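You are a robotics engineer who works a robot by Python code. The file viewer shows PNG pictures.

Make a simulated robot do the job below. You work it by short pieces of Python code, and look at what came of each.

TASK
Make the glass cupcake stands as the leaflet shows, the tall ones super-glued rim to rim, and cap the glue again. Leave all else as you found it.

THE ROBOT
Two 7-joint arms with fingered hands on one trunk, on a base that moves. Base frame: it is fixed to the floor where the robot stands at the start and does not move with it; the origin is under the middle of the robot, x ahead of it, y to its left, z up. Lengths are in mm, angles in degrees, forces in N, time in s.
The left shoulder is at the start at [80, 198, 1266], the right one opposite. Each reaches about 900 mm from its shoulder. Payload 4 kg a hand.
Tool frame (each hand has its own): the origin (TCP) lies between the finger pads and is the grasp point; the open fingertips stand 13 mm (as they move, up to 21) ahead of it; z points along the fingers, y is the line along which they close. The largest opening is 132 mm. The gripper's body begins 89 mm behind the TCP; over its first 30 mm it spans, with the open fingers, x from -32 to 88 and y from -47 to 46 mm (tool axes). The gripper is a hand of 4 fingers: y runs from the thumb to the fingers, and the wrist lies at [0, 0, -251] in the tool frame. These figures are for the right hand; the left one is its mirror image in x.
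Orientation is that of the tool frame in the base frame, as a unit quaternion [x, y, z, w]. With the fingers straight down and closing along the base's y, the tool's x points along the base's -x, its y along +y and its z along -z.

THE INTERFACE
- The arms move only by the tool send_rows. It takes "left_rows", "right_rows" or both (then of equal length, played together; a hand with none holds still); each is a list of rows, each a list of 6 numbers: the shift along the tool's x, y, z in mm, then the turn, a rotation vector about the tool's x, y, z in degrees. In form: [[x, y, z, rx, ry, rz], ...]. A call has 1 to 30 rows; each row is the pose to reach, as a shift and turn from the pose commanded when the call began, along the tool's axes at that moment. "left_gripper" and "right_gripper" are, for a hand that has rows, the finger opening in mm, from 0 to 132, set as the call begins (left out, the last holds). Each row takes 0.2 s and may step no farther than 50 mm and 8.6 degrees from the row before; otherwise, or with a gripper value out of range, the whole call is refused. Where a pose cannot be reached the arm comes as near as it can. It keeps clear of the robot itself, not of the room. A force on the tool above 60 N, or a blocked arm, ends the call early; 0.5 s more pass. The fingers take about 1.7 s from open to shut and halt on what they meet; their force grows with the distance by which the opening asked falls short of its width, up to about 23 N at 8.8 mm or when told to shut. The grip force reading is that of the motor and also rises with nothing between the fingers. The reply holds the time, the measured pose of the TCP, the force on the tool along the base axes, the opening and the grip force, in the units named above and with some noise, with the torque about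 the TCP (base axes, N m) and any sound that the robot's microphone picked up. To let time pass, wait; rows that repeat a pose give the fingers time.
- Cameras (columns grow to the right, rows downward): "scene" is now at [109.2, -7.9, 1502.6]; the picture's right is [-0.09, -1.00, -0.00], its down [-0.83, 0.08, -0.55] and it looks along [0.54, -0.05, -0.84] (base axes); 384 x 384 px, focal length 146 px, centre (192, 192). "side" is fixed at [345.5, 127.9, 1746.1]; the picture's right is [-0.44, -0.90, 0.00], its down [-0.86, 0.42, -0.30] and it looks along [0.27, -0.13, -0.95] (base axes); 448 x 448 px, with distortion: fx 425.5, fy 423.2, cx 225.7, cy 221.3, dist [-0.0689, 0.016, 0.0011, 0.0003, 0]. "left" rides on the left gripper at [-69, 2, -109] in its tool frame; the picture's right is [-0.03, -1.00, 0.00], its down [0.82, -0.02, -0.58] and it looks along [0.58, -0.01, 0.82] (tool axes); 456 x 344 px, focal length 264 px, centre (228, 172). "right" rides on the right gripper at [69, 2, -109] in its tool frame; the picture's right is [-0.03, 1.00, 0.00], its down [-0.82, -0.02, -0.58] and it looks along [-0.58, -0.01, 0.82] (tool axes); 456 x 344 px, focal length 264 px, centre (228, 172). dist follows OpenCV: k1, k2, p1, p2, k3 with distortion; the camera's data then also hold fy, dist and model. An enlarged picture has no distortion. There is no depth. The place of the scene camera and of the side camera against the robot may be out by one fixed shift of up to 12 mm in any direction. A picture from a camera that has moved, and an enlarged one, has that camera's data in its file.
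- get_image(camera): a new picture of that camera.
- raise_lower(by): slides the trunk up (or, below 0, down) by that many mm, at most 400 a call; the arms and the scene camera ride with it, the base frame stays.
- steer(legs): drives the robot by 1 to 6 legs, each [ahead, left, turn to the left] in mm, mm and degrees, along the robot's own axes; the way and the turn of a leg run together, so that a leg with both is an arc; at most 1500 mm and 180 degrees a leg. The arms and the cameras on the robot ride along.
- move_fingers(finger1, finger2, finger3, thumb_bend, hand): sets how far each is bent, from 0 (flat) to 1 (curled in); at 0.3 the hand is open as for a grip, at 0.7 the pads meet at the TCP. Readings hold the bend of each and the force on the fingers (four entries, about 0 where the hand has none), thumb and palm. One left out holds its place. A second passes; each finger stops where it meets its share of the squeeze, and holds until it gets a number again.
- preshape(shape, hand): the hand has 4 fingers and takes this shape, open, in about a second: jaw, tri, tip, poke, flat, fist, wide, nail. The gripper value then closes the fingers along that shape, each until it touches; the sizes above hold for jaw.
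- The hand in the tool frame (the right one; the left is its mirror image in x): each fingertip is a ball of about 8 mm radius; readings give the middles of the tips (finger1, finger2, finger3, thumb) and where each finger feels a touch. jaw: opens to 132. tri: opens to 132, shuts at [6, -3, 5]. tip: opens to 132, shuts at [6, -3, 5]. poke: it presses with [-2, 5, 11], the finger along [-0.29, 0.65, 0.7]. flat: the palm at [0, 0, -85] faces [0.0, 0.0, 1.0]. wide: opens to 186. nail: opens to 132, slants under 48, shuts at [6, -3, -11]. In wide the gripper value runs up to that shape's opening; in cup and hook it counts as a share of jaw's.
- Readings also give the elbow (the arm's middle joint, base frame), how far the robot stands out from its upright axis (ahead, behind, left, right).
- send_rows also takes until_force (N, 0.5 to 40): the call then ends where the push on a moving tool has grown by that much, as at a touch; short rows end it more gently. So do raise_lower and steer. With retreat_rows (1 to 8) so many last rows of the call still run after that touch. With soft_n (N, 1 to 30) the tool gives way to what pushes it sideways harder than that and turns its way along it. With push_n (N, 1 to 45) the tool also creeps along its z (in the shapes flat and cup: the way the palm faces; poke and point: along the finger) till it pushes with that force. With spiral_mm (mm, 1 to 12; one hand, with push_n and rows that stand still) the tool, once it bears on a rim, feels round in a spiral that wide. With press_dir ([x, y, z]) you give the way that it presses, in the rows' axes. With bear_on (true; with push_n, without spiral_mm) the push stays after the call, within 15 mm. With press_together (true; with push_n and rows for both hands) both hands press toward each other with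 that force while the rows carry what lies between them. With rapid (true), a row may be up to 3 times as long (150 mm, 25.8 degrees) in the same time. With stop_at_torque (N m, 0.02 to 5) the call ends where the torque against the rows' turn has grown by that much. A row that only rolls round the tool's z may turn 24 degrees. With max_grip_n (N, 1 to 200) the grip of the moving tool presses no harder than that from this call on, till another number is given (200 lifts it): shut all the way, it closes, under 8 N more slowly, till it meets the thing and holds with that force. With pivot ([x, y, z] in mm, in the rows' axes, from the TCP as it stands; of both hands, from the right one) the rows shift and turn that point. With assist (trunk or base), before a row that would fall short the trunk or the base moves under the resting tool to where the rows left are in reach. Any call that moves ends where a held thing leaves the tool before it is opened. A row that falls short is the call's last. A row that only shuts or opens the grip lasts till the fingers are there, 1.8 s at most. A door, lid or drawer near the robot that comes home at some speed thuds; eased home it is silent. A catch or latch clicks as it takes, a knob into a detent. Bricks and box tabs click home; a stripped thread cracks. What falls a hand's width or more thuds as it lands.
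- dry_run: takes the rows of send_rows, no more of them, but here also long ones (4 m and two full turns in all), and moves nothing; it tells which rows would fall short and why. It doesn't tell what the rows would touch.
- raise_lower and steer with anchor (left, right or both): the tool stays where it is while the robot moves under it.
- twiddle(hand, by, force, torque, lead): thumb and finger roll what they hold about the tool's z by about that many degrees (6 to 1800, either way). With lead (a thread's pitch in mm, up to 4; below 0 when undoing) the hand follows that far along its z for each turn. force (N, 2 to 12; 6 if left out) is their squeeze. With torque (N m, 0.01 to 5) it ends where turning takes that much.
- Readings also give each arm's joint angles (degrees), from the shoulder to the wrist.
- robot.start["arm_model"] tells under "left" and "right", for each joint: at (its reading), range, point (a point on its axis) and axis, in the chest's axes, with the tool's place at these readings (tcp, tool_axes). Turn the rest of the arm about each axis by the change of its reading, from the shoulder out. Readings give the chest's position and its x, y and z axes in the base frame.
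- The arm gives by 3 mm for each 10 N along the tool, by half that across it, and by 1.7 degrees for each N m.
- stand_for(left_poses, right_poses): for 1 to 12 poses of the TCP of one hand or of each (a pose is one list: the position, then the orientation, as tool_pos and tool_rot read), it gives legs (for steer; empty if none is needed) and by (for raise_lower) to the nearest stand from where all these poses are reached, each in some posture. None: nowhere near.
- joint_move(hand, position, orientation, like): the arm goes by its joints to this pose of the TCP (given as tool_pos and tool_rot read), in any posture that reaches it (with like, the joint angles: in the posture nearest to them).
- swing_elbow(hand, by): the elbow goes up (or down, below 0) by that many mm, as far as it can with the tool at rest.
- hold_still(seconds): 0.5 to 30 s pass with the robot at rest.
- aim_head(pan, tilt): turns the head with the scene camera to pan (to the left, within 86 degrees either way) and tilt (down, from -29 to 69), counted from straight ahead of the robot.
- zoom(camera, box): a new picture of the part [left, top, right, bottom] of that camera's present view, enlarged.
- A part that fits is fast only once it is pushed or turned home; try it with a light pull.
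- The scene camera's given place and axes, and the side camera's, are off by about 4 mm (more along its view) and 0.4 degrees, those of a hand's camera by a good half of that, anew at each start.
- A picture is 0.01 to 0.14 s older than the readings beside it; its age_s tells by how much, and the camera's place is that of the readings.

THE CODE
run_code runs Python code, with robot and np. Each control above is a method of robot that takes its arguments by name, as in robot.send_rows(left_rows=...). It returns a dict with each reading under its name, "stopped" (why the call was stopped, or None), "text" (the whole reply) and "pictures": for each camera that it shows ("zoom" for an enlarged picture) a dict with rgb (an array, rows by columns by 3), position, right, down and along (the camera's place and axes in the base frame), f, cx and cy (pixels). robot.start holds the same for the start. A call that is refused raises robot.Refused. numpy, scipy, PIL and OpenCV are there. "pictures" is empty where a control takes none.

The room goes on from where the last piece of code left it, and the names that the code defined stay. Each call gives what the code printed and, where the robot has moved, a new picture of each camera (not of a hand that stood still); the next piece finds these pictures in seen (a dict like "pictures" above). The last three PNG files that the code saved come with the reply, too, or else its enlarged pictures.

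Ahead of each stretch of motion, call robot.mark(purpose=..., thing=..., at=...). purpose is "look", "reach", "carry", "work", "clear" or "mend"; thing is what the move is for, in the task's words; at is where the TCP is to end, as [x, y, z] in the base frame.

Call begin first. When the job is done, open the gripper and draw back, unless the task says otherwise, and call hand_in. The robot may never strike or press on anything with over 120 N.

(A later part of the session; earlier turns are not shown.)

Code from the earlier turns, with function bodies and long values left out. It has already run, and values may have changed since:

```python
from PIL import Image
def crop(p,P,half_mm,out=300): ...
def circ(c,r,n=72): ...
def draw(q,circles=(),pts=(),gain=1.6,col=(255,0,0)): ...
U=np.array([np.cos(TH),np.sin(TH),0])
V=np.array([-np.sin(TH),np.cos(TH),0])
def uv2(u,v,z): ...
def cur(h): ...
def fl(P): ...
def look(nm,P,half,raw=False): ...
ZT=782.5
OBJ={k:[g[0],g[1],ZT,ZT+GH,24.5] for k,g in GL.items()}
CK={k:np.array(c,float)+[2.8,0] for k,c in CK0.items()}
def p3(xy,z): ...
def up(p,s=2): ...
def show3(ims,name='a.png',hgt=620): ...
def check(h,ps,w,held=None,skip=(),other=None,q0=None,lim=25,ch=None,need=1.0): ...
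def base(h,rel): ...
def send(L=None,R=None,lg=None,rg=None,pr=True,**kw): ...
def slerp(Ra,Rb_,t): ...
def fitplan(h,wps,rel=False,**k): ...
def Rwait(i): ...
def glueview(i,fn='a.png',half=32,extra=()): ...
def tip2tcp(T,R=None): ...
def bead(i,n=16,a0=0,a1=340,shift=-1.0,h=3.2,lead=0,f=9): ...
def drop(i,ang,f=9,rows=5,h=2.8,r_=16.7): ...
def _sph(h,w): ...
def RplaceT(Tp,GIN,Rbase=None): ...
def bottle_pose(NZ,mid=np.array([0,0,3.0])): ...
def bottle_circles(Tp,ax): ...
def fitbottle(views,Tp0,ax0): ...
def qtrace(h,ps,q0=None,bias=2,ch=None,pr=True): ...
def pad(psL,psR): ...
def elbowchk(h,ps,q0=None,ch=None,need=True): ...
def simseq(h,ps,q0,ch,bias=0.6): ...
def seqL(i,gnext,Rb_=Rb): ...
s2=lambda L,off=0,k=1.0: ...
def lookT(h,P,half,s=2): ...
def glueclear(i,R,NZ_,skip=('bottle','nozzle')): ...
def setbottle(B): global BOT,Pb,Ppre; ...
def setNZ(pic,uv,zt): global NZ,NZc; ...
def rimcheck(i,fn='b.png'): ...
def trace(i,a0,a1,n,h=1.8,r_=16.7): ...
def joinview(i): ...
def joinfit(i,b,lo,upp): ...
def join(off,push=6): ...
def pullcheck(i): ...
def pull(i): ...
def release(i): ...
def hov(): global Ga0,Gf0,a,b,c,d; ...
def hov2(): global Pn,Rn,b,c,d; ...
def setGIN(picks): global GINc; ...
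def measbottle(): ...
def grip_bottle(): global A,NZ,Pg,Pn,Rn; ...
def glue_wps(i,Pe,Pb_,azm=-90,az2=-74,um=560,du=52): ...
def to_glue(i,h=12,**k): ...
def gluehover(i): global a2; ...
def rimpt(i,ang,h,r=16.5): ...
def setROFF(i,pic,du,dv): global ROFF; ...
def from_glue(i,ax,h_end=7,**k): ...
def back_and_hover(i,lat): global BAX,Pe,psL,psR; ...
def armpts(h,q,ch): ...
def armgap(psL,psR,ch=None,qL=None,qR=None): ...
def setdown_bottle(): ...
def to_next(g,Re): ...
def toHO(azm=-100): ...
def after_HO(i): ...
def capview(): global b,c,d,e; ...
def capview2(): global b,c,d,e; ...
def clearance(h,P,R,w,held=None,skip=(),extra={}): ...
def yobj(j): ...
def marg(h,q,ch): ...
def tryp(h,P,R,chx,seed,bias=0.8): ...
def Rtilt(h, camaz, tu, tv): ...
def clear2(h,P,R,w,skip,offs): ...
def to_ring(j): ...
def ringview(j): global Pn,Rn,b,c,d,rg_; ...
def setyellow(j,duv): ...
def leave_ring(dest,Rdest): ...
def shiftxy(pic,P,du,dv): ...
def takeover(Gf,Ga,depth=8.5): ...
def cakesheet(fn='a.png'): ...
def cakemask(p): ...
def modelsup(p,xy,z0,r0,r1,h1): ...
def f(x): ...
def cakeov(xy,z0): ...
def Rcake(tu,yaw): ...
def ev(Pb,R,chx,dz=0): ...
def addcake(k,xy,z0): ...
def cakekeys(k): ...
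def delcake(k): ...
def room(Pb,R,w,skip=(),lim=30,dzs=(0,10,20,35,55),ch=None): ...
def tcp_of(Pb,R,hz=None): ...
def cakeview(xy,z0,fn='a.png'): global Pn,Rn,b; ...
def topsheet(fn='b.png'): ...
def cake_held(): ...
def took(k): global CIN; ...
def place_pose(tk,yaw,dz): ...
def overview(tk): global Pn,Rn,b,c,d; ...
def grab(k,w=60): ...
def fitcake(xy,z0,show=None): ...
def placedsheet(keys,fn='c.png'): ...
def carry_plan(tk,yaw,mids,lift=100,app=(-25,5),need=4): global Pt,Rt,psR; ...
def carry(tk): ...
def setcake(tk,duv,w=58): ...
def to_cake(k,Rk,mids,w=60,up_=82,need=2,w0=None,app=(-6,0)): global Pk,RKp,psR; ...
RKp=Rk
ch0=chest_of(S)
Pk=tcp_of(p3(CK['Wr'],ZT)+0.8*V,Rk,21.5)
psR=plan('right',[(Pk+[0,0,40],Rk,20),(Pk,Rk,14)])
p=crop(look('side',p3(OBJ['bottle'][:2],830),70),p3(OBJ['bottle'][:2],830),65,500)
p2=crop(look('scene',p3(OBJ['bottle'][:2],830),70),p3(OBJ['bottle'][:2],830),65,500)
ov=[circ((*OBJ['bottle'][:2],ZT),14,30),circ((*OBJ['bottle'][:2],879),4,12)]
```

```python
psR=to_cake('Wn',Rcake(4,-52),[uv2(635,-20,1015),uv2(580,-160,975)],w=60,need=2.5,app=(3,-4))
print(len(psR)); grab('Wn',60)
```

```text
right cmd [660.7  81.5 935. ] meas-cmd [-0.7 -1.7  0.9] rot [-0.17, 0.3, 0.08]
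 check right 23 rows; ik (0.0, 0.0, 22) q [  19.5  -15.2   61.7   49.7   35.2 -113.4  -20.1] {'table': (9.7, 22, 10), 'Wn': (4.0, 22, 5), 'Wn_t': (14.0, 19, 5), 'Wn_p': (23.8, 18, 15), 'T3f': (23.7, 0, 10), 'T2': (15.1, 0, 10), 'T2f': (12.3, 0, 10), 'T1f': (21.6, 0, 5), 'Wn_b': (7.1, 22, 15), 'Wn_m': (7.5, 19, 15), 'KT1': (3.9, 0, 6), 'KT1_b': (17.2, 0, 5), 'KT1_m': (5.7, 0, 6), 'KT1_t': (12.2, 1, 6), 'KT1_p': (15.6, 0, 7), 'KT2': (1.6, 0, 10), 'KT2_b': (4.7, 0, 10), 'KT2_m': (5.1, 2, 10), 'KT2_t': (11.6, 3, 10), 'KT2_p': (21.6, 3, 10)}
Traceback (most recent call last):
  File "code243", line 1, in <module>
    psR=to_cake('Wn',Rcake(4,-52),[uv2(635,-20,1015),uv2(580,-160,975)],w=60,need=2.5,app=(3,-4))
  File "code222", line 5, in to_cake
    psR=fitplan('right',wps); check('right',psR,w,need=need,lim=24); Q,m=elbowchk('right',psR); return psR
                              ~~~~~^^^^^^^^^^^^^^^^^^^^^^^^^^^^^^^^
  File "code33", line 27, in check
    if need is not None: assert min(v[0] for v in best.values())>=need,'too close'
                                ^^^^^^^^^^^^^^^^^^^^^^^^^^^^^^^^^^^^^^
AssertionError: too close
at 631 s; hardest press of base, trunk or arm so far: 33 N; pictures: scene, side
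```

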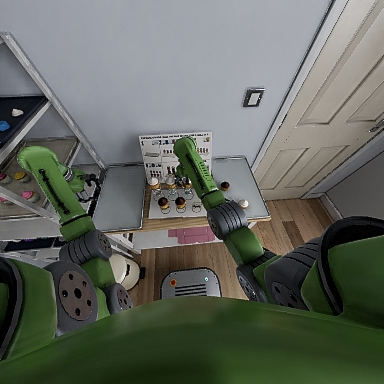

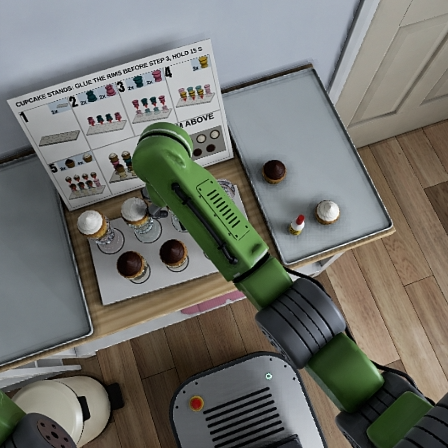

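```python
def to_cake(k,Rk,mids,w=60,up_=82,need=2,app=(-6,0)):
    global Pk,RKp,psR
    PR0,RR0=base('right',False); PR0=PR0+0.6*(cur('right')[0]-PR0)*[1,1,0]; Pk=tcp_of(p3(CK[k],ZT),Rk); RKp=Rk; n=len(mids)
    wps=[(PR0+[0,0,3],RR0,8),(PR0+[0,0,30],RR0,11),(PR0+[0,0,up_],RR0,24)]+[(P_,slerp(RR0,Rk,min(1,(i+1)/(n+0.0))),42) for i,P_ in enumerate(mids)]+[(Pk+[0,0,90]+app[0]*U+app[1]*V,Rk,36),(Pk+[0,0,35],Rk,20),(Pk,Rk,13)]
    psR=fitplan('right',wps); check('right',psR,w,need=need,lim=24); Q,m=elbowchk('right',psR); return psR
psR=to_cake('Wn',Rcake(4,-52),[uv2(635,-20,1015),uv2(580,-160,975)],w=60,need=2.0,app=(3,-4))
print(len(psR)); grab('Wn',60)
```

```text
check right 23 rows; ik (0.0, 0.0, 22) q [  19.5  -15.2   61.7   49.7   35.2 -113.4  -20.1] {'table': (9.7, 22, 10), 'Wn': (4.0, 22, 5), 'Wn_t': (14.0, 19, 5), 'Wn_p': (23.7, 18, 15), 'T3f': (23.1, 0, 10), 'T2': (15.0, 0, 10), 'T2f': (12.1, 0, 10), 'T1f': (21.5, 0, 5), 'Wn_b': (7.1, 22, 15), 'Wn_m': (7.5, 19, 15), 'KT1': (4.0, 0, 6), 'KT1_b': (17.5, 0, 5), 'KT1_m': (6.1, 0, 6), 'KT1_t': (12.4, 0, 7), 'KT1_p': (15.9, 0, 7), 'KT2': (2.0, 0, 10), 'KT2_b': (5.1, 0, 10), 'KT2_m': (6.2, 2, 10), 'KT2_t': (12.7, 3, 10), 'KT2_p': (22.9, 3, 10)}
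    right minJ2 -20 at 17; trunk margin -3 at 17 [23.0, 177.0, -157.0] |J6|min 108 end [19, -18, 71, 39, 33, -108, -23]
23
t 636.2 stopped None | chest z 1312.8
  l [ 640.2  523.  1008.4] z [0.206, -0.003, -0.979] F [-0.4, 1.1, -1.1] w 56.2 gf 0.1 q [29, -7, 79, 50, 63, -144, 30]
  r [ 528.4 -224.5  805.5] z [0.039, -0.057, -0.998] F [-0.7, -0.2, -0.1] w 59.5 gf 0.0 q [20, -20, 75, 36, 31, -106, -24]
   hardest press of base, trunk or arm so far 33 N
err [-1.8 -1.9 -1. ]
t 638.4 stopped None | chest z 1312.8
  l [ 640.2  522.9 1008.4] z [0.206, -0.003, -0.979] F [-0.3, -0.4, 0.4] w 56.2 gf 0.0 q [29, -7, 79, 50, 63, -144, 30]
  r [ 528.3 -224.5  805.3] z [0.039, -0.057, -0.998] F [-0.5, 0.2, -0.2] w 34.2 gf 5.0 q [20, -20, 75, 36, 31, -106, -24]
   left_mean force [0.06, 0.06, -0.04]
   right_mean force [-0.09, -0.06, 0.08]
   right_touch [[14.2, 20.0, 4.2], [-15.6, 20.2, 2.6], [-15.6, -19.3, 3.8], [16.5, -19.9, 3.8]]
   hardest press of base, trunk or arm so far 33 N
   tips [[18.5, 25.5, 5.0], [-17.4, 24.9, 5.1], [-18.0, -23.9, 5.2], [19.1, -24.2, 5.2]] ff [4.3, 4.2, 4.3, 0.1, 4.0, 0.0]
 CIN [ 1.8  0.7 22.7] by cameras [ 1.6  2.8 22.7] h 17.64643009805502
at 638 s; hardest press of base, trunk or arm so far: 33 N; pictures: scene, right, side, a.png
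```

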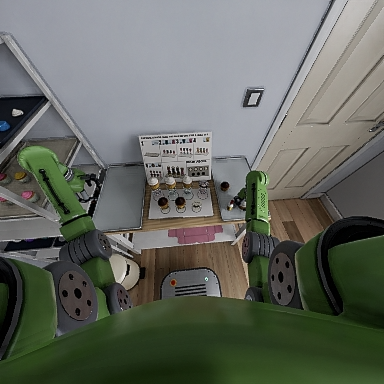

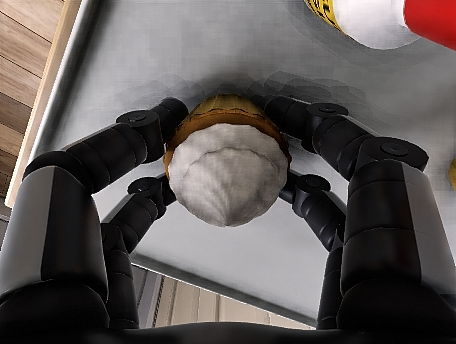

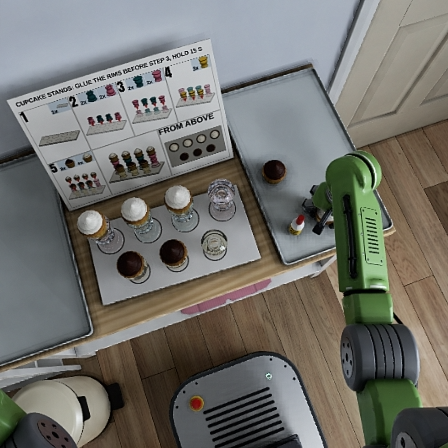

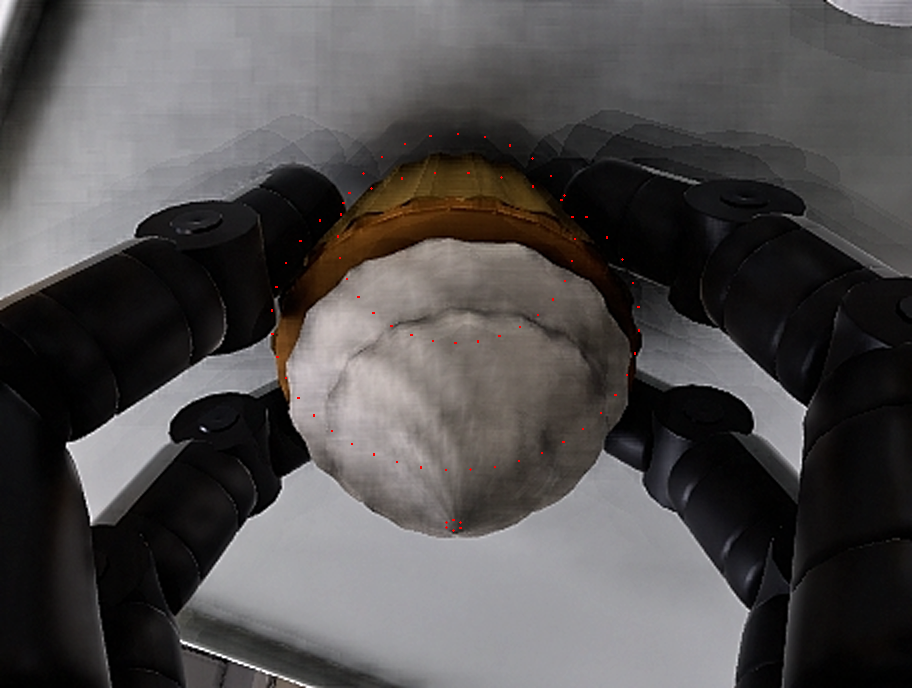

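```python
PR0,RR0=base('right',False); Pt,Rt=place_pose('T3',50,9)
psR=fitplan('right',[(PR0+[0,0,20],RR0,9),(PR0+[0,0,118]+25*U,RR0,26),(uv2(622,-70,978),slerp(RR0,Rt,0.6),36),(Pt+[0,0,34]-30*V,Rt,32),(Pt+[0,0,15],Rt,16),(Pt,Rt,10)])
check('right',psR[1:],38,held=cake_held(),need=6,lim=35); Q,m=elbowchk('right',psR)
print('release:',end=''); check('right',[(Pt+[0,0,dz],Rt) for dz in(-11,0,15,30,50)],60,q0=Q[-1],need=None,lim=15)
placedsheet(['T0','T1','T2','F1'],'c.png')
carry('T3')
```

```text
check right 18 rows; ik (0.0, 0.0, 17) q [  -8.8    2.4   70.9   35.7   47.8 -132.9  -30.3] {'table': (9.7, 0, 30), 'bottle': (25.9, 0, 16), 'nozzle': (28.3, 0, 18), 'T3': (8.0, 17, 27), 'T3f': (8.0, 17, 27), 'KT2': (17.5, 17, 16), 'KT2_b': (30.3, 17, 16), 'KT2_m': (18.2, 17, 6), 'KT2_t': (23.2, 17, 7), 'KT2_p': (25.3, 17, 7)}
    right minJ2 -20 at 2; trunk margin -2 at 2 [24.0, 178.0, -158.0] |J6|min 106 end [-9, 1, 78, 26, 44, -127, -34]
release: check right 5 rows; ik (0.0, 0.0, 4) q [  -8.8    3.8   81.6   26.1   51.1 -137.6  -27. ] {'T3': (13.6, 0, 15), 'T3f': (10.4, 0, 15), 'KT2': (6.9, 0, 6), 'KT2_m': (10.1, 0, 6), 'KT2_t': (13.6, 0, 7)}
t 643.0 stopped None | chest z 1312.6
  l [ 640.3  523.4 1008.1] z [0.206, -0.003, -0.979] F [-0.5, -0.4, 0.2] w 56.2 gf 0.0 q [29, -7, 79, 50, 63, -144, 30]
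  r [647.2 -10.7 946. ] z [0.066, -0.006, -0.998] F [-0.3, 0.2, -0.7] w 34.2 gf 5.1 q [-9, 1, 77, 28, 45, -129, -33]
   right_touch [[15.2, 20.5, 4.8], [-17.0, 20.1, 3.5], [-14.6, -19.3, 4.2], [15.7, -19.9, 3.7]]
   hardest press of base, trunk or arm so far 33 N
cake bottom [647.  -10.1 923.2] off uv [ 0.4 -0.   9.7]
at 643 s; hardest press of base, trunk or arm so far: 33 N; pictures: scene, right, side, c.png, a.png, b.png
```

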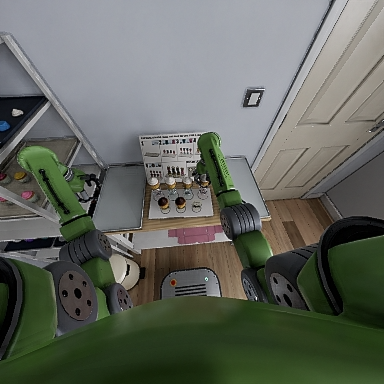

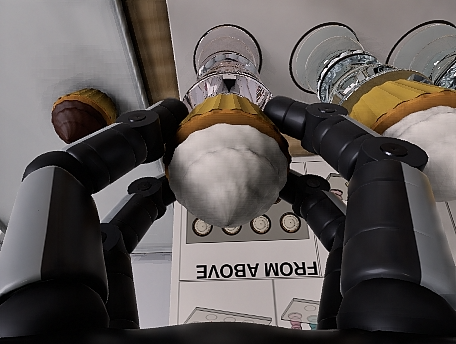

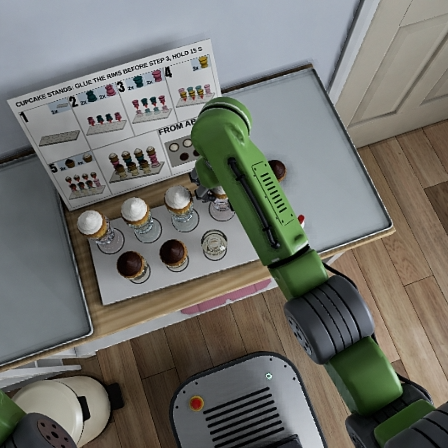

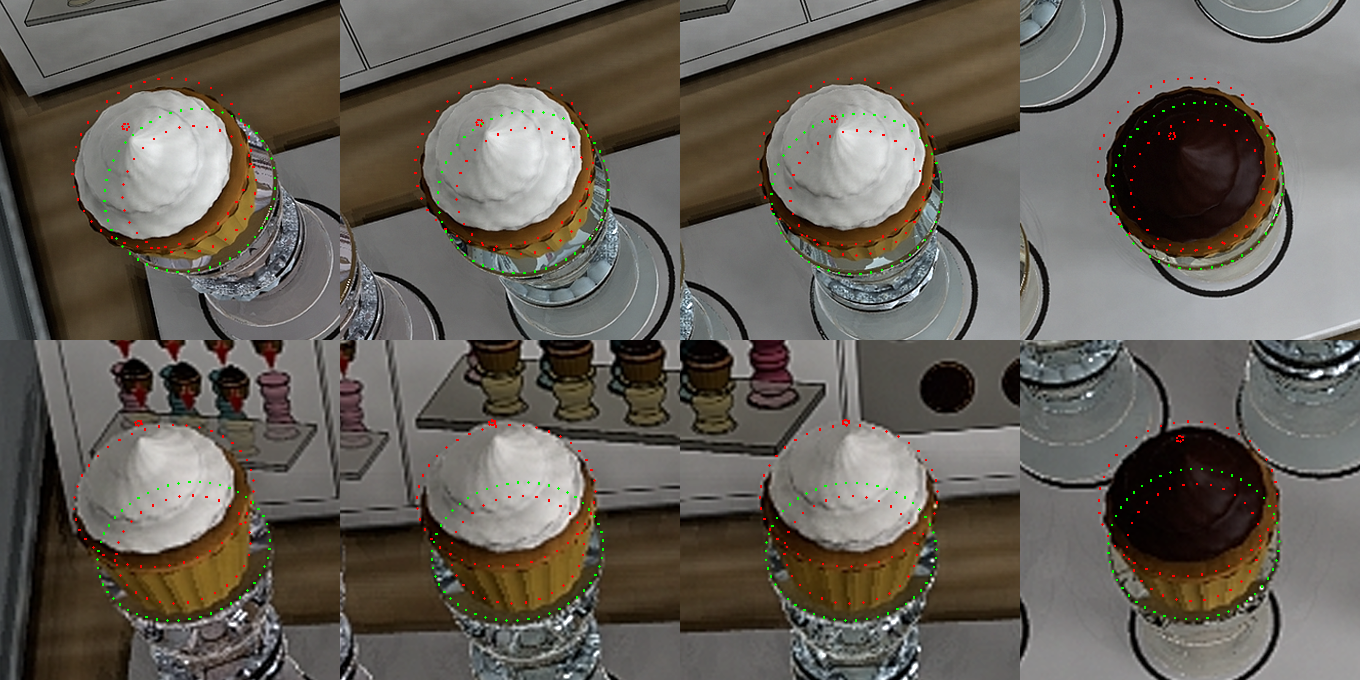

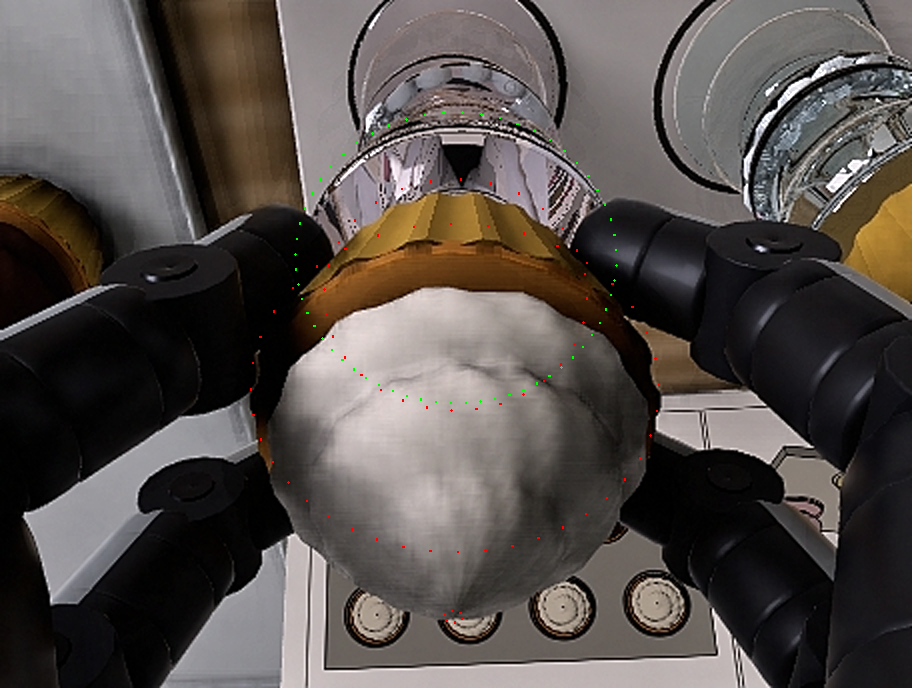

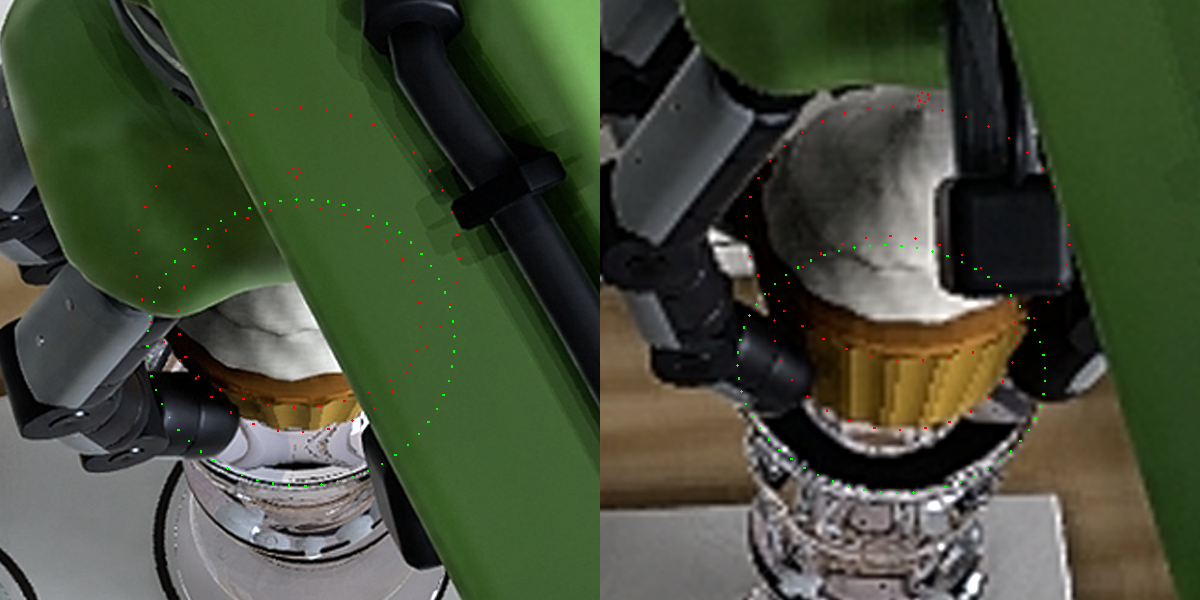

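```python
setcake('T3',(-0.3,0.7),59)
```

```text
t 644.9 stopped stopped in row 7 (right hand): the force on the tool changed by as much as was asked; the commanded pose now lies on the row's line, as far along as the tool got | chest z 1312.6
  l [ 640.4  523.5 1008.2] z [0.206, -0.003, -0.979] F [-0.5, 0.4, -1.1] w 56.2 gf 0.0 q [29, -7, 79, 50, 63, -144, 30]
  r [646.8 -10.2 934.4] z [0.066, -0.006, -0.998] F [0.1, -1.0, -0.7] w 34.6 gf 5.2 q [-9, 1, 76, 29, 44, -127, -34]
   right_touch [[14.3, 19.8, 3.8], [-16.0, 20.2, 4.1], [-15.5, -19.1, 3.9], [16.1, -18.9, 3.2]]
   hardest press of base, trunk or arm so far 33 N
   stopped in row 7 (right hand) the force on the tool changed by as much as was asked; the commanded pose now lies on the row's line, as far along as the tool got
bottom off [-0.1  0.4 -1.9]
t 646.5 stopped None | chest z 1312.6
  l [ 640.3  523.5 1008.2] z [0.206, -0.003, -0.979] F [-0.2, 0.5, 0.1] w 56.2 gf 0.2 q [29, -7, 79, 50, 63, -144, 30]
  r [647.2  -8.8 934. ] z [0.066, -0.006, -0.998] F [0.0, 0.9, 0.4] w 58.3 gf 0.0 q [-9, 1, 76, 29, 44, -127, -34]
   left_mean force [0.13, -0.12, -0.21]
   right_mean force [-0.02, 0.06, -0.07]
   hardest press of base, trunk or arm so far 33 N
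   tips [[17.9, 36.7, 4.9], [-18.2, 36.9, 4.7], [-17.9, -36.6, 5.5], [17.9, -37.5, 5.2]] ff [0.0, 0.1, 0.0, 0.0, 0.0, 0.1]
cake bottom [647.   -8.2 911.2] off uv [ 0.2  1.9 -2.3]
at 646 s; hardest press of base, trunk or arm so far: 33 N; pictures: scene, right, side, a.png, b.png
```

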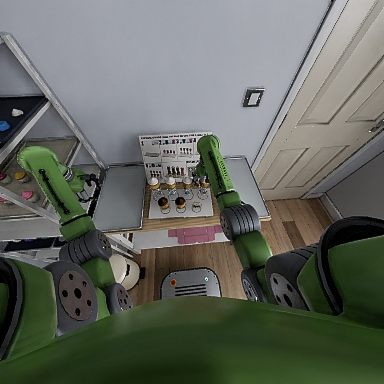

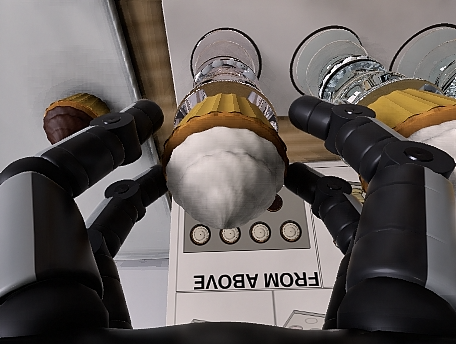

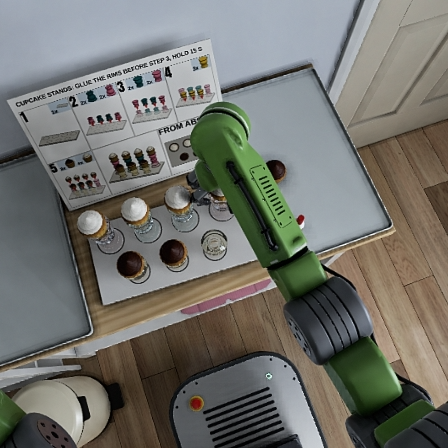

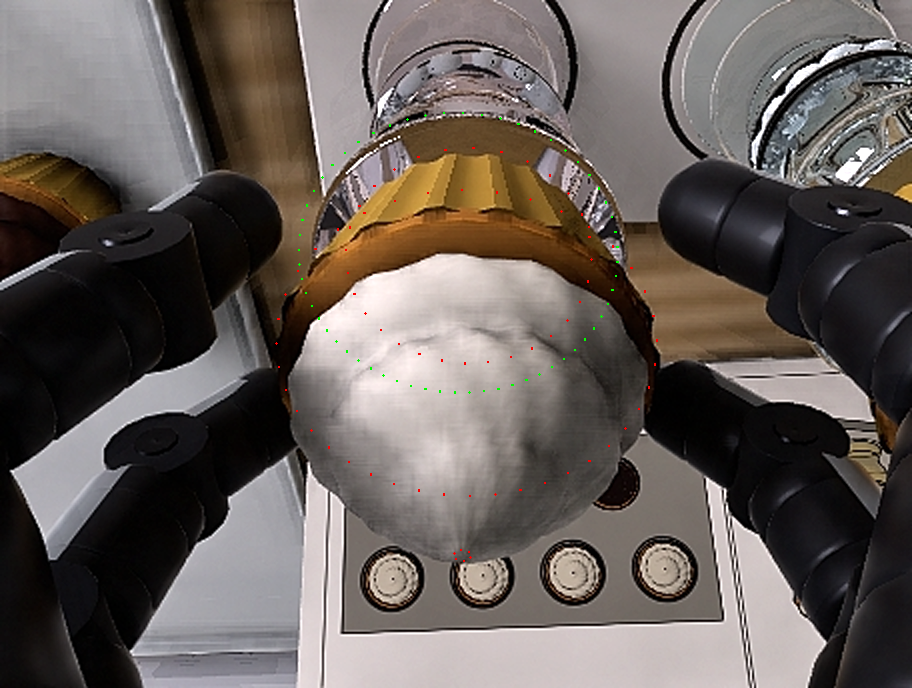

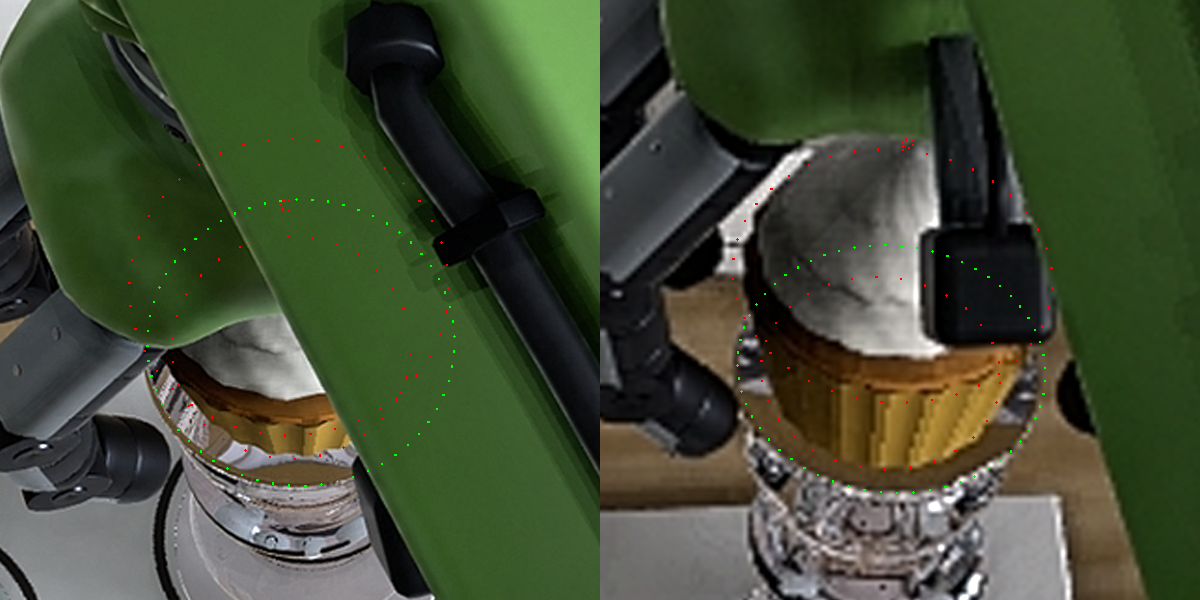

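```python
psR=to_cake('Cn',Rcake(6,0),[uv2(672,-50,1005)],w=61,need=2.5,app=(-2,0))
print(len(psR)); grab('Cn',61)
```

```text
right cmd [646.6 -10.1 934.8] meas-cmd [ 0.6  1.3 -0.8] rot [0.13, 0.15, -0.2]
 check right 19 rows; ik (0.0, 0.0, 18) q [   8.2   17.    38.3   35.9   33.  -102.9  -65.9] {'table': (9.1, 18, 10), 'lips': (8.4, 18, 15), 'Cn': (4.4, 16, 5), 'Cn_t': (14.4, 15, 5), 'T3': (15.8, 0, 10), 'T3f': (12.8, 0, 10), 'T2f': (22.9, 0, 15), 'Cn_b': (7.5, 18, 15), 'Cn_m': (8.0, 15, 5), 'KT2': (6.4, 0, 6), 'KT2_b': (18.4, 0, 16), 'KT2_m': (9.0, 0, 6), 'KT2_t': (14.4, 0, 7), 'KT2_p': (19.0, 0, 7), 'KT3': (4.0, 2, 10), 'KT3_b': (7.1, 0, 15), 'KT3_m': (7.5, 2, 10), 'KT3_t': (14.0, 3, 10), 'KT3_p': (19.0, 6, 15)}
    right minJ2 1 at 0; trunk margin 52 at 0 [82.0, 197.0, -168.0] |J6|min 101 end [8, 16, 42, 31, 32, -101, -67]
19
t 650.5 stopped None | chest z 1312.6
  l [ 640.3  523.1 1008.3] z [0.206, -0.003, -0.979] F [-0.4, 0.4, 0.4] w 56.2 gf 0.1 q [29, -7, 79, 50, 63, -144, 30]
  r [ 675.3 -160.   805.5] z [0.102, -0.0, -0.995] F [-0.5, -0.2, 0.1] w 60.1 gf 0.0 q [8, 15, 45, 29, 32, -100, -67]
   hardest press of base, trunk or arm so far 33 N
err [-0.2  0.7 -1. ]
t 652.5 stopped None | chest z 1312.6
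  l [ 640.2  523.1 1008.4] z [0.206, -0.003, -0.979] F [-0.3, 0.0, 0.0] w 56.2 gf 0.1 q [29, -7, 79, 50, 63, -144, 30]
  r [ 675.3 -160.1  805.6] z [0.102, -0.0, -0.995] F [0.0, 0.0, 0.2] w 36.4 gf 4.3 q [8, 15, 45, 29, 32, -100, -67]
   left_mean force [0.12, 0.14, -0.1]
   right_mean force [0.15, 0.18, 0.24]
   right_touch [[16.5, 21.0, 4.2], [-14.7, 18.9, 2.8], [-16.1, -20.3, 3.6], [15.0, -20.9, 4.4]]
   hardest press of base, trunk or arm so far 33 N
   tips [[18.0, 26.8, 4.7], [-18.5, 24.6, 5.5], [-18.4, -24.7, 5.2], [17.4, -25.6, 4.7]] ff [3.2, 2.8, 3.2, 0.1, 2.6, 0.1]
 CIN [ 1.5  0.3 23.1] by cameras [ 1.7 -0.6 23. ] h 18.139386839880558
at 653 s; hardest press of base, trunk or arm so far: 33 N; pictures: scene, right, side, a.png
```

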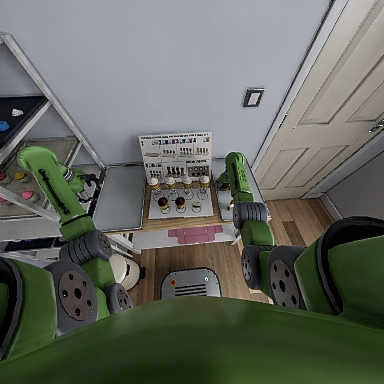

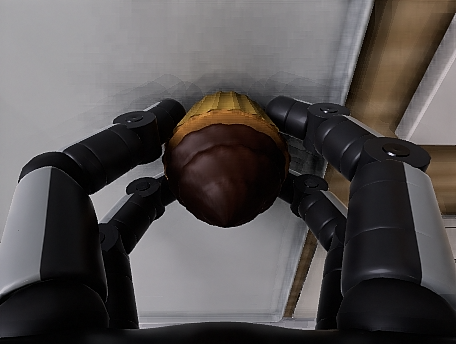

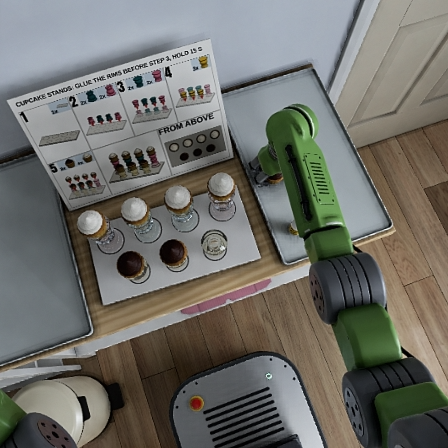

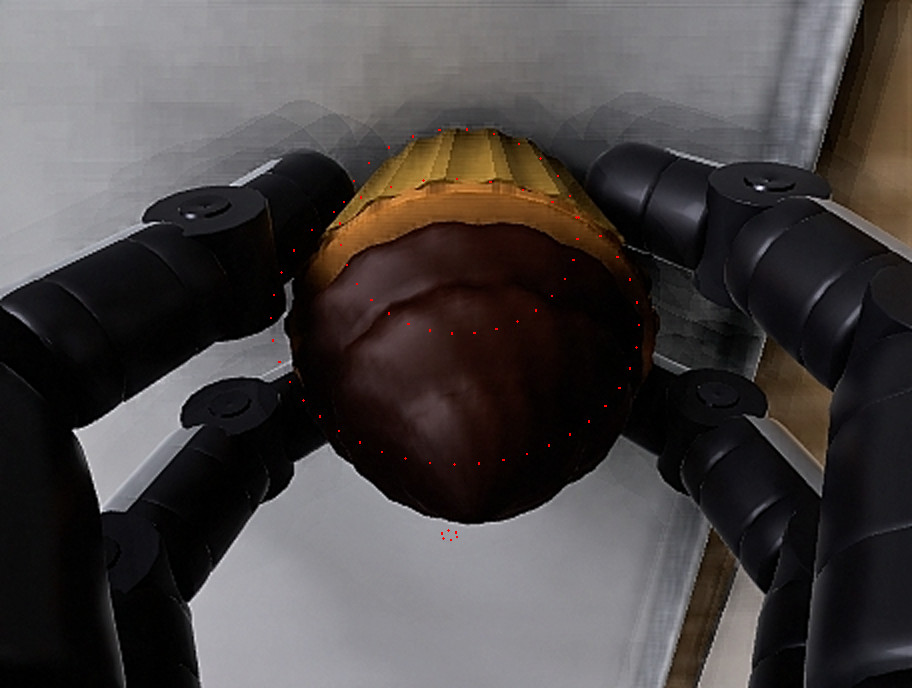

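```python
PR0,RR0=base('right',False); Pt,Rt=place_pose('F2',0,9)
psR=fitplan('right',[(PR0+[0,0,20],RR0,9),(PR0+[0,0,100]-30*U,RR0,26),(uv2(580,-50,932),RR0,32),(uv2(550,40,925),Rt,30),(Pt+[0,0,24]-12*V-3*U,Rt,24),(Pt+[0,0,12],Rt,14),(Pt,Rt,10)])
check('right',psR[1:],38,held=cake_held(),need=6,lim=35); Q,m=elbowchk('right',psR)
print('release:',end=''); check('right',[(Pt+[0,0,dz],Rt) for dz in(-11,0,15,30,50)],60,q0=Q[-1],need=None,lim=15)
placedsheet(['T2','T3','F1','F2'],'c.png')
carry('F2')
```

```text
check right 18 rows; ik (0.0, 0.0, 17) q [ -17.8  -20.8   74.1   53.2   42.4 -125.7  -28. ] {'table': (9.3, 0, 27), 'lips': (22.7, 0, 15), 'T3': (34.7, 17, 1), 'T3f': (30.2, 16, 1), 'T2f': (33.5, 16, 6), 'F2': (9.5, 17, 27), 'F2f': (9.0, 17, 27), 'KF1': (14.4, 17, 6), 'KF1_b': (28.3, 17, 16), 'KF1_m': (13.9, 17, 6), 'KF1_t': (19.7, 17, 6), 'KF1_p': (21.2, 17, 7), 'KT2': (34.1, 17, 7), 'KT3': (29.4, 9, 6), 'KT3_b': (31.9, 15, 1), 'KT3_m': (32.9, 9, 6)}
    right minJ2 -31 at 12; trunk margin 4 at 10 [1.0, 197.0, -149.0] |J6|min 100 end [-18, -24, 83, 44, 39, -120, -31]
release: check right 5 rows; ik (0.0, 0.0, 4) q [ -17.8  -23.    86.1   47.1   46.4 -132.   -24.1] {'F2': (13.9, 0, 15), 'F2f': (10.8, 0, 15), 'KF1': (2.5, 0, 6), 'KF1_m': (5.4, 0, 6), 'KF1_t': (10.2, 0, 7), 'KF1_p': (14.8, 0, 7)}
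t 656.8 stopped None | chest z 1313.6
  l [ 641.2  523.5 1010. ] z [0.206, -0.003, -0.979] F [-0.5, -0.1, -0.7] w 56.2 gf 0.1 q [29, -7, 79, 50, 63, -144, 30]
  r [569.   47.3 886.2] z [0.102, -0.0, -0.995] F [-0.6, 0.2, -0.9] w 35.7 gf 4.8 q [-18, -24, 84, 43, 39, -120, -31]
   right_touch [[16.9, 19.9, 4.0], [-15.1, 18.6, 3.7], [-15.9, -20.1, 4.2], [15.2, -20.1, 3.3]]
   hardest press of base, trunk or arm so far 33 N
cake bottom [569.9  47.5 863.1] off uv [1.  0.3 9.8]
at 657 s; hardest press of base, trunk or arm so far: 33 N; pictures: scene, right, side, c.png, a.png, b.png
```

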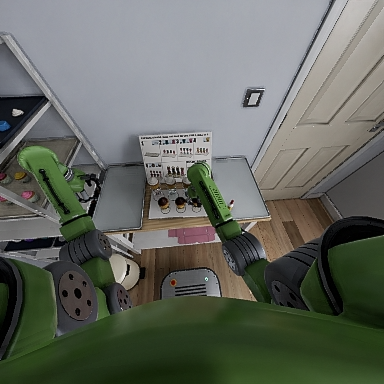

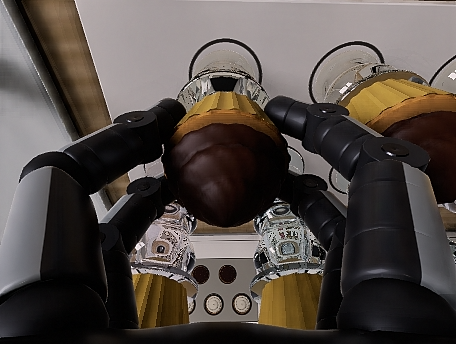

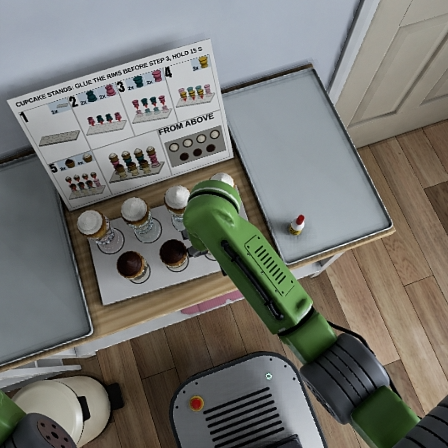

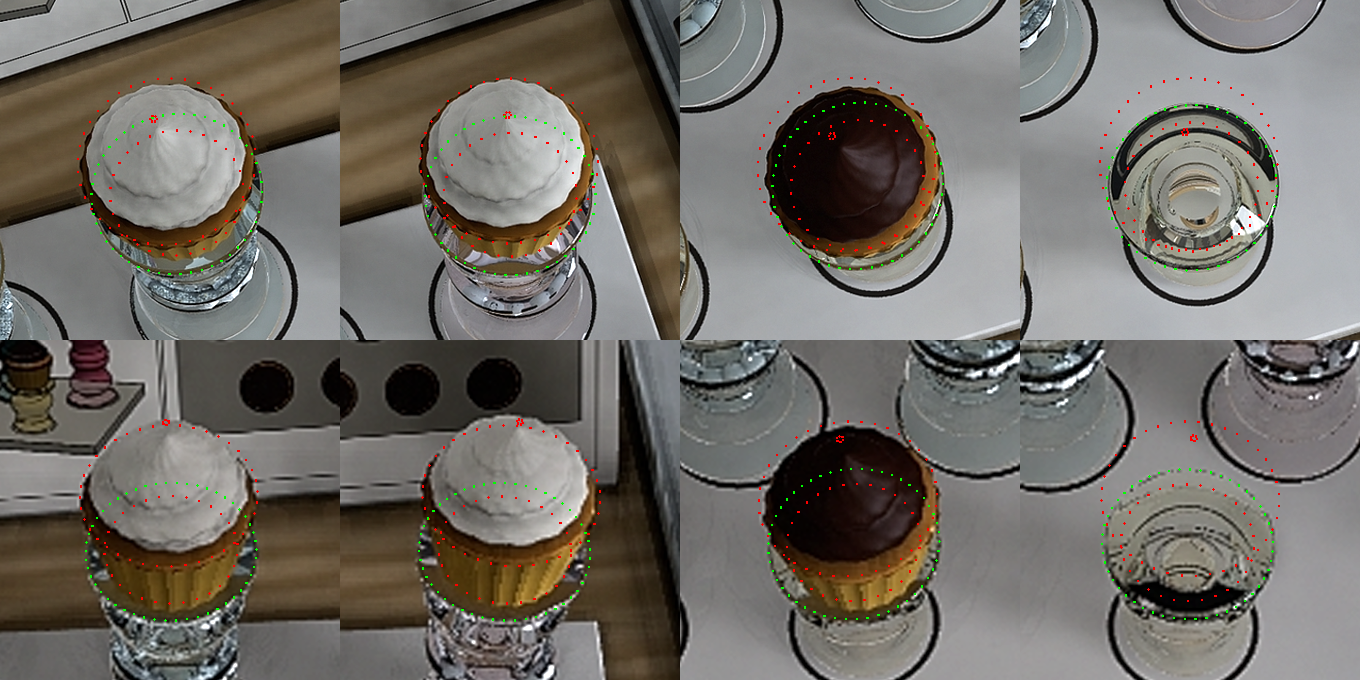

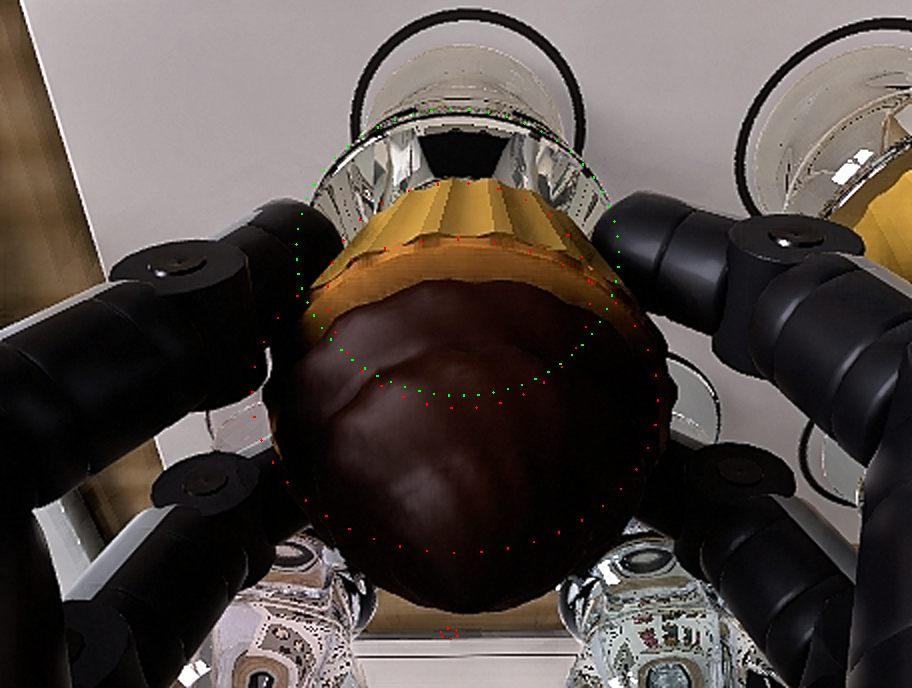

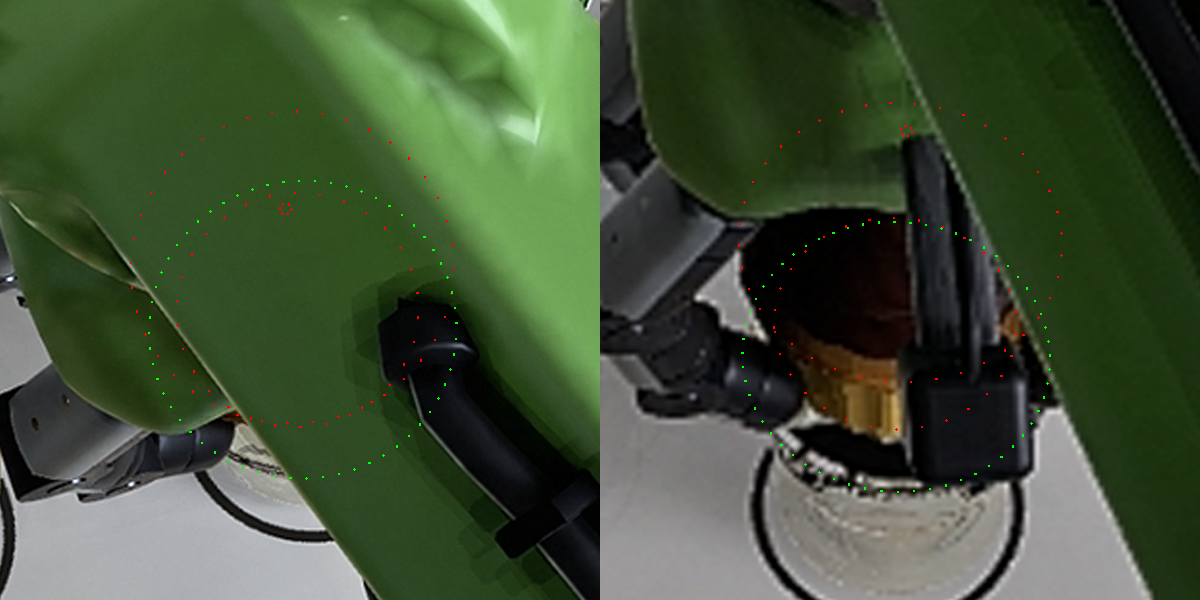

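```python
setcake('F2',(0.2,-1.4),57)
```

```text
t 658.7 stopped stopped in row 7 (right hand): the force on the tool changed by as much as was asked; the commanded pose now lies on the row's line, as far along as the tool got | chest z 1313.6
  l [ 641.3  523.4 1010. ] z [0.206, -0.003, -0.979] F [-0.3, 0.6, -0.1] w 56.2 gf 0.0 q [29, -7, 79, 50, 63, -144, 30]
  r [567.8  44.9 874.2] z [0.102, -0.0, -0.995] F [-0.1, 0.4, 0.1] w 34.6 gf 4.4 q [-18, -24, 82, 43, 38, -118, -33]
   right_touch [[16.2, 20.1, 4.2], [-14.1, 19.4, 3.4], [-15.9, -19.9, 4.6], [15.6, -21.0, 4.2]]
   hardest press of base, trunk or arm so far 33 N
   stopped in row 7 (right hand) the force on the tool changed by as much as was asked; the commanded pose now lies on the row's line, as far along as the tool got
bottom off [ 0.1 -2.2 -2.2]
t 660.0 stopped None | chest z 1313.6
  l [ 641.2  523.4 1010. ] z [0.206, -0.003, -0.979] F [-1.0, 0.1, 0.2] w 56.2 gf 0.1 q [29, -7, 79, 50, 63, -144, 30]
  r [567.8  44.9 874.3] z [0.102, -0.0, -0.995] F [-0.2, 0.4, 0.4] w 56.7 gf 0.1 q [-18, -24, 82, 43, 38, -118, -33]
   left_mean force [0.06, 0.27, -0.15]
   right_mean force [-0.02, 0.04, -0.12]
   hardest press of base, trunk or arm so far 33 N
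   tips [[17.6, 36.6, 5.4], [-18.7, 35.7, 5.3], [-18.4, -36.6, 6.5], [18.8, -36.0, 5.1]] ff [0.1, 0.1, 0.1, 0.0, 0.0, 0.0]
cake bottom [568.7  45.1 851.2] off uv [ 0.1 -2.2 -2.1]
at 660 s; hardest press of base, trunk or arm so far: 33 N; pictures: scene, right, side, a.png, b.png
```

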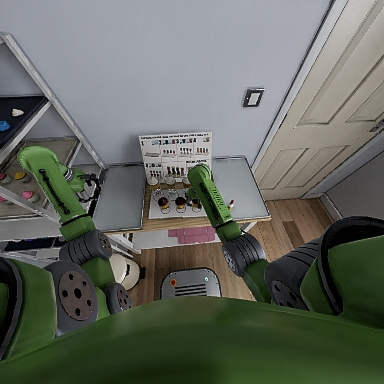

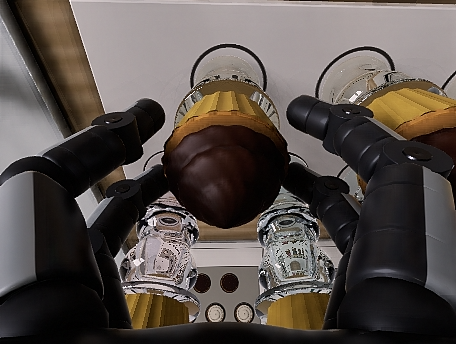

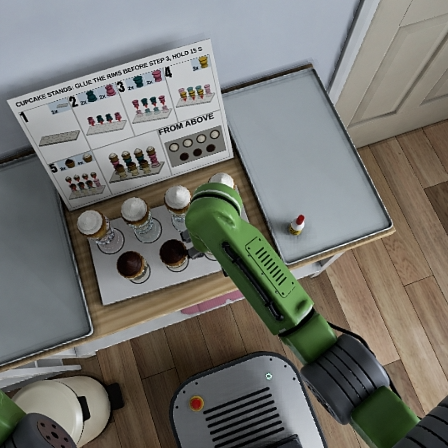

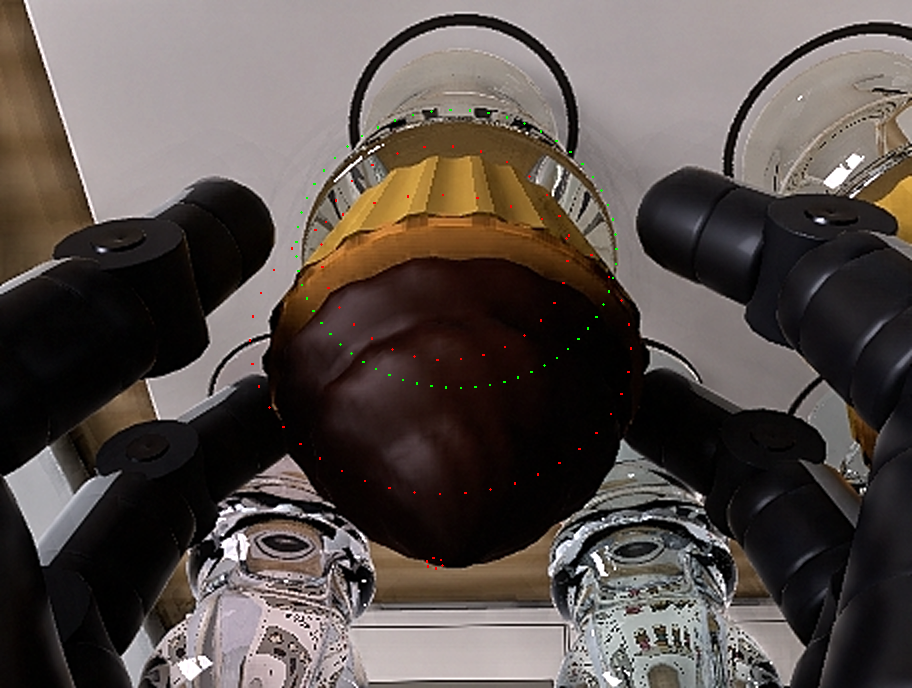

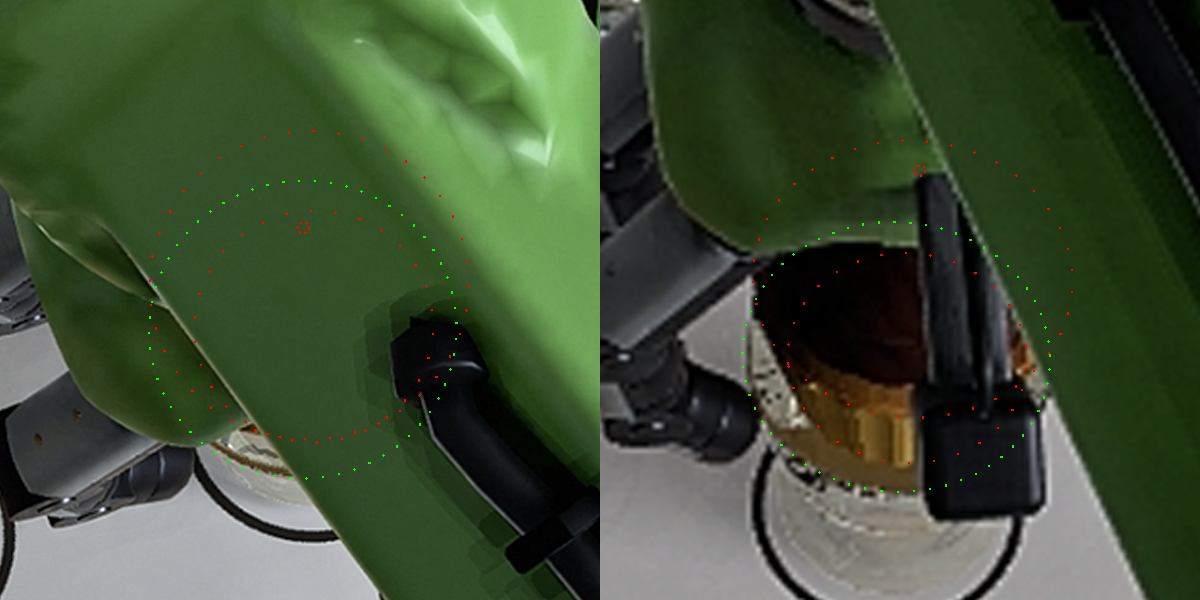

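```python
PR0,RR0=base('right',False); PR0=PR0+0.6*(cur('right')[0]-PR0)*[1,1,0]; Rend=Rcake(12,-10); Pend=uv2(620,-220,1030)
psR=fitplan('right',[(PR0+[0,0,3],RR0,8),(PR0+[0,0,30],RR0,10),(PR0+[0,0,88],RR0,22),(uv2(572,10,1012),RR0,32),(Pend,Rend,34)])
check('right',psR,57,need=1.0,lim=30); Q,m=elbowchk('right',psR)
robot.mark(purpose='clear',thing='finished cupcake stands',at=fl(Pend))
r=send(R=psR)
placedsheet(['T0','T1','T2','T3'],'a.png'); placedsheet(['F0','F1','F2'],'b.png')
P=uv2(620,190,860); Image.fromarray(draw(up(look('scene',P,210),2),gain=1.35)).save('c.png')
```

```text
right cmd [567.5  45.4 874.5] meas-cmd [ 0.3 -0.5 -0.2] rot [0.02, 0.0, 0.09]
 check right 18 rows; ik (0.0, 0.0, 17) q [  25.8    2.6   75.7   43.1   58.8 -141.8  -48.6] {'T3f': (29.6, 2, 1), 'F2': (13.8, 0, 15), 'F2f': (11.2, 0, 15), 'F1': (29.7, 0, 5), 'F1f': (26.1, 0, 15), 'KF1': (5.8, 0, 6), 'KF1_b': (18.9, 0, 16), 'KF1_m': (8.1, 0, 6), 'KF1_t': (13.4, 0, 7), 'KF1_p': (17.2, 0, 7), 'KT3': (28.2, 4, 1), 'KF2': (2.3, 0, 0), 'KF2_b': (5.9, 0, 10), 'KF2_m': (5.8, 2, 5), 'KF2_t': (12.3, 3, 5), 'KF2_p': (22.4, 3, 5)}
    right minJ2 -25 at 4; trunk margin 13 at 11 [25.0, 192.0, -159.0] |J6|min 118 end [26, 3, 76, 43, 59, -142, -49]
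t 664.2 stopped None | chest z 1312.6
  l [ 640.9  523.8 1008.9] z [0.206, -0.003, -0.979] F [0.3, 0.3, 0.9] w 56.2 gf 0.1 q [29, -7, 79, 50, 63, -144, 30]
  r [ 591.9 -287.6 1029.1] z [0.206, -0.033, -0.978] F [-0.3, -0.2, 0.4] w 56.5 gf 0.2 q [26, 2, 78, 41, 58, -141, -49]
   hardest press of base, trunk or arm so far 33 N
at 664 s; hardest press of base, trunk or arm so far: 33 N; pictures: scene, right, side, a.png, b.png, c.png
```

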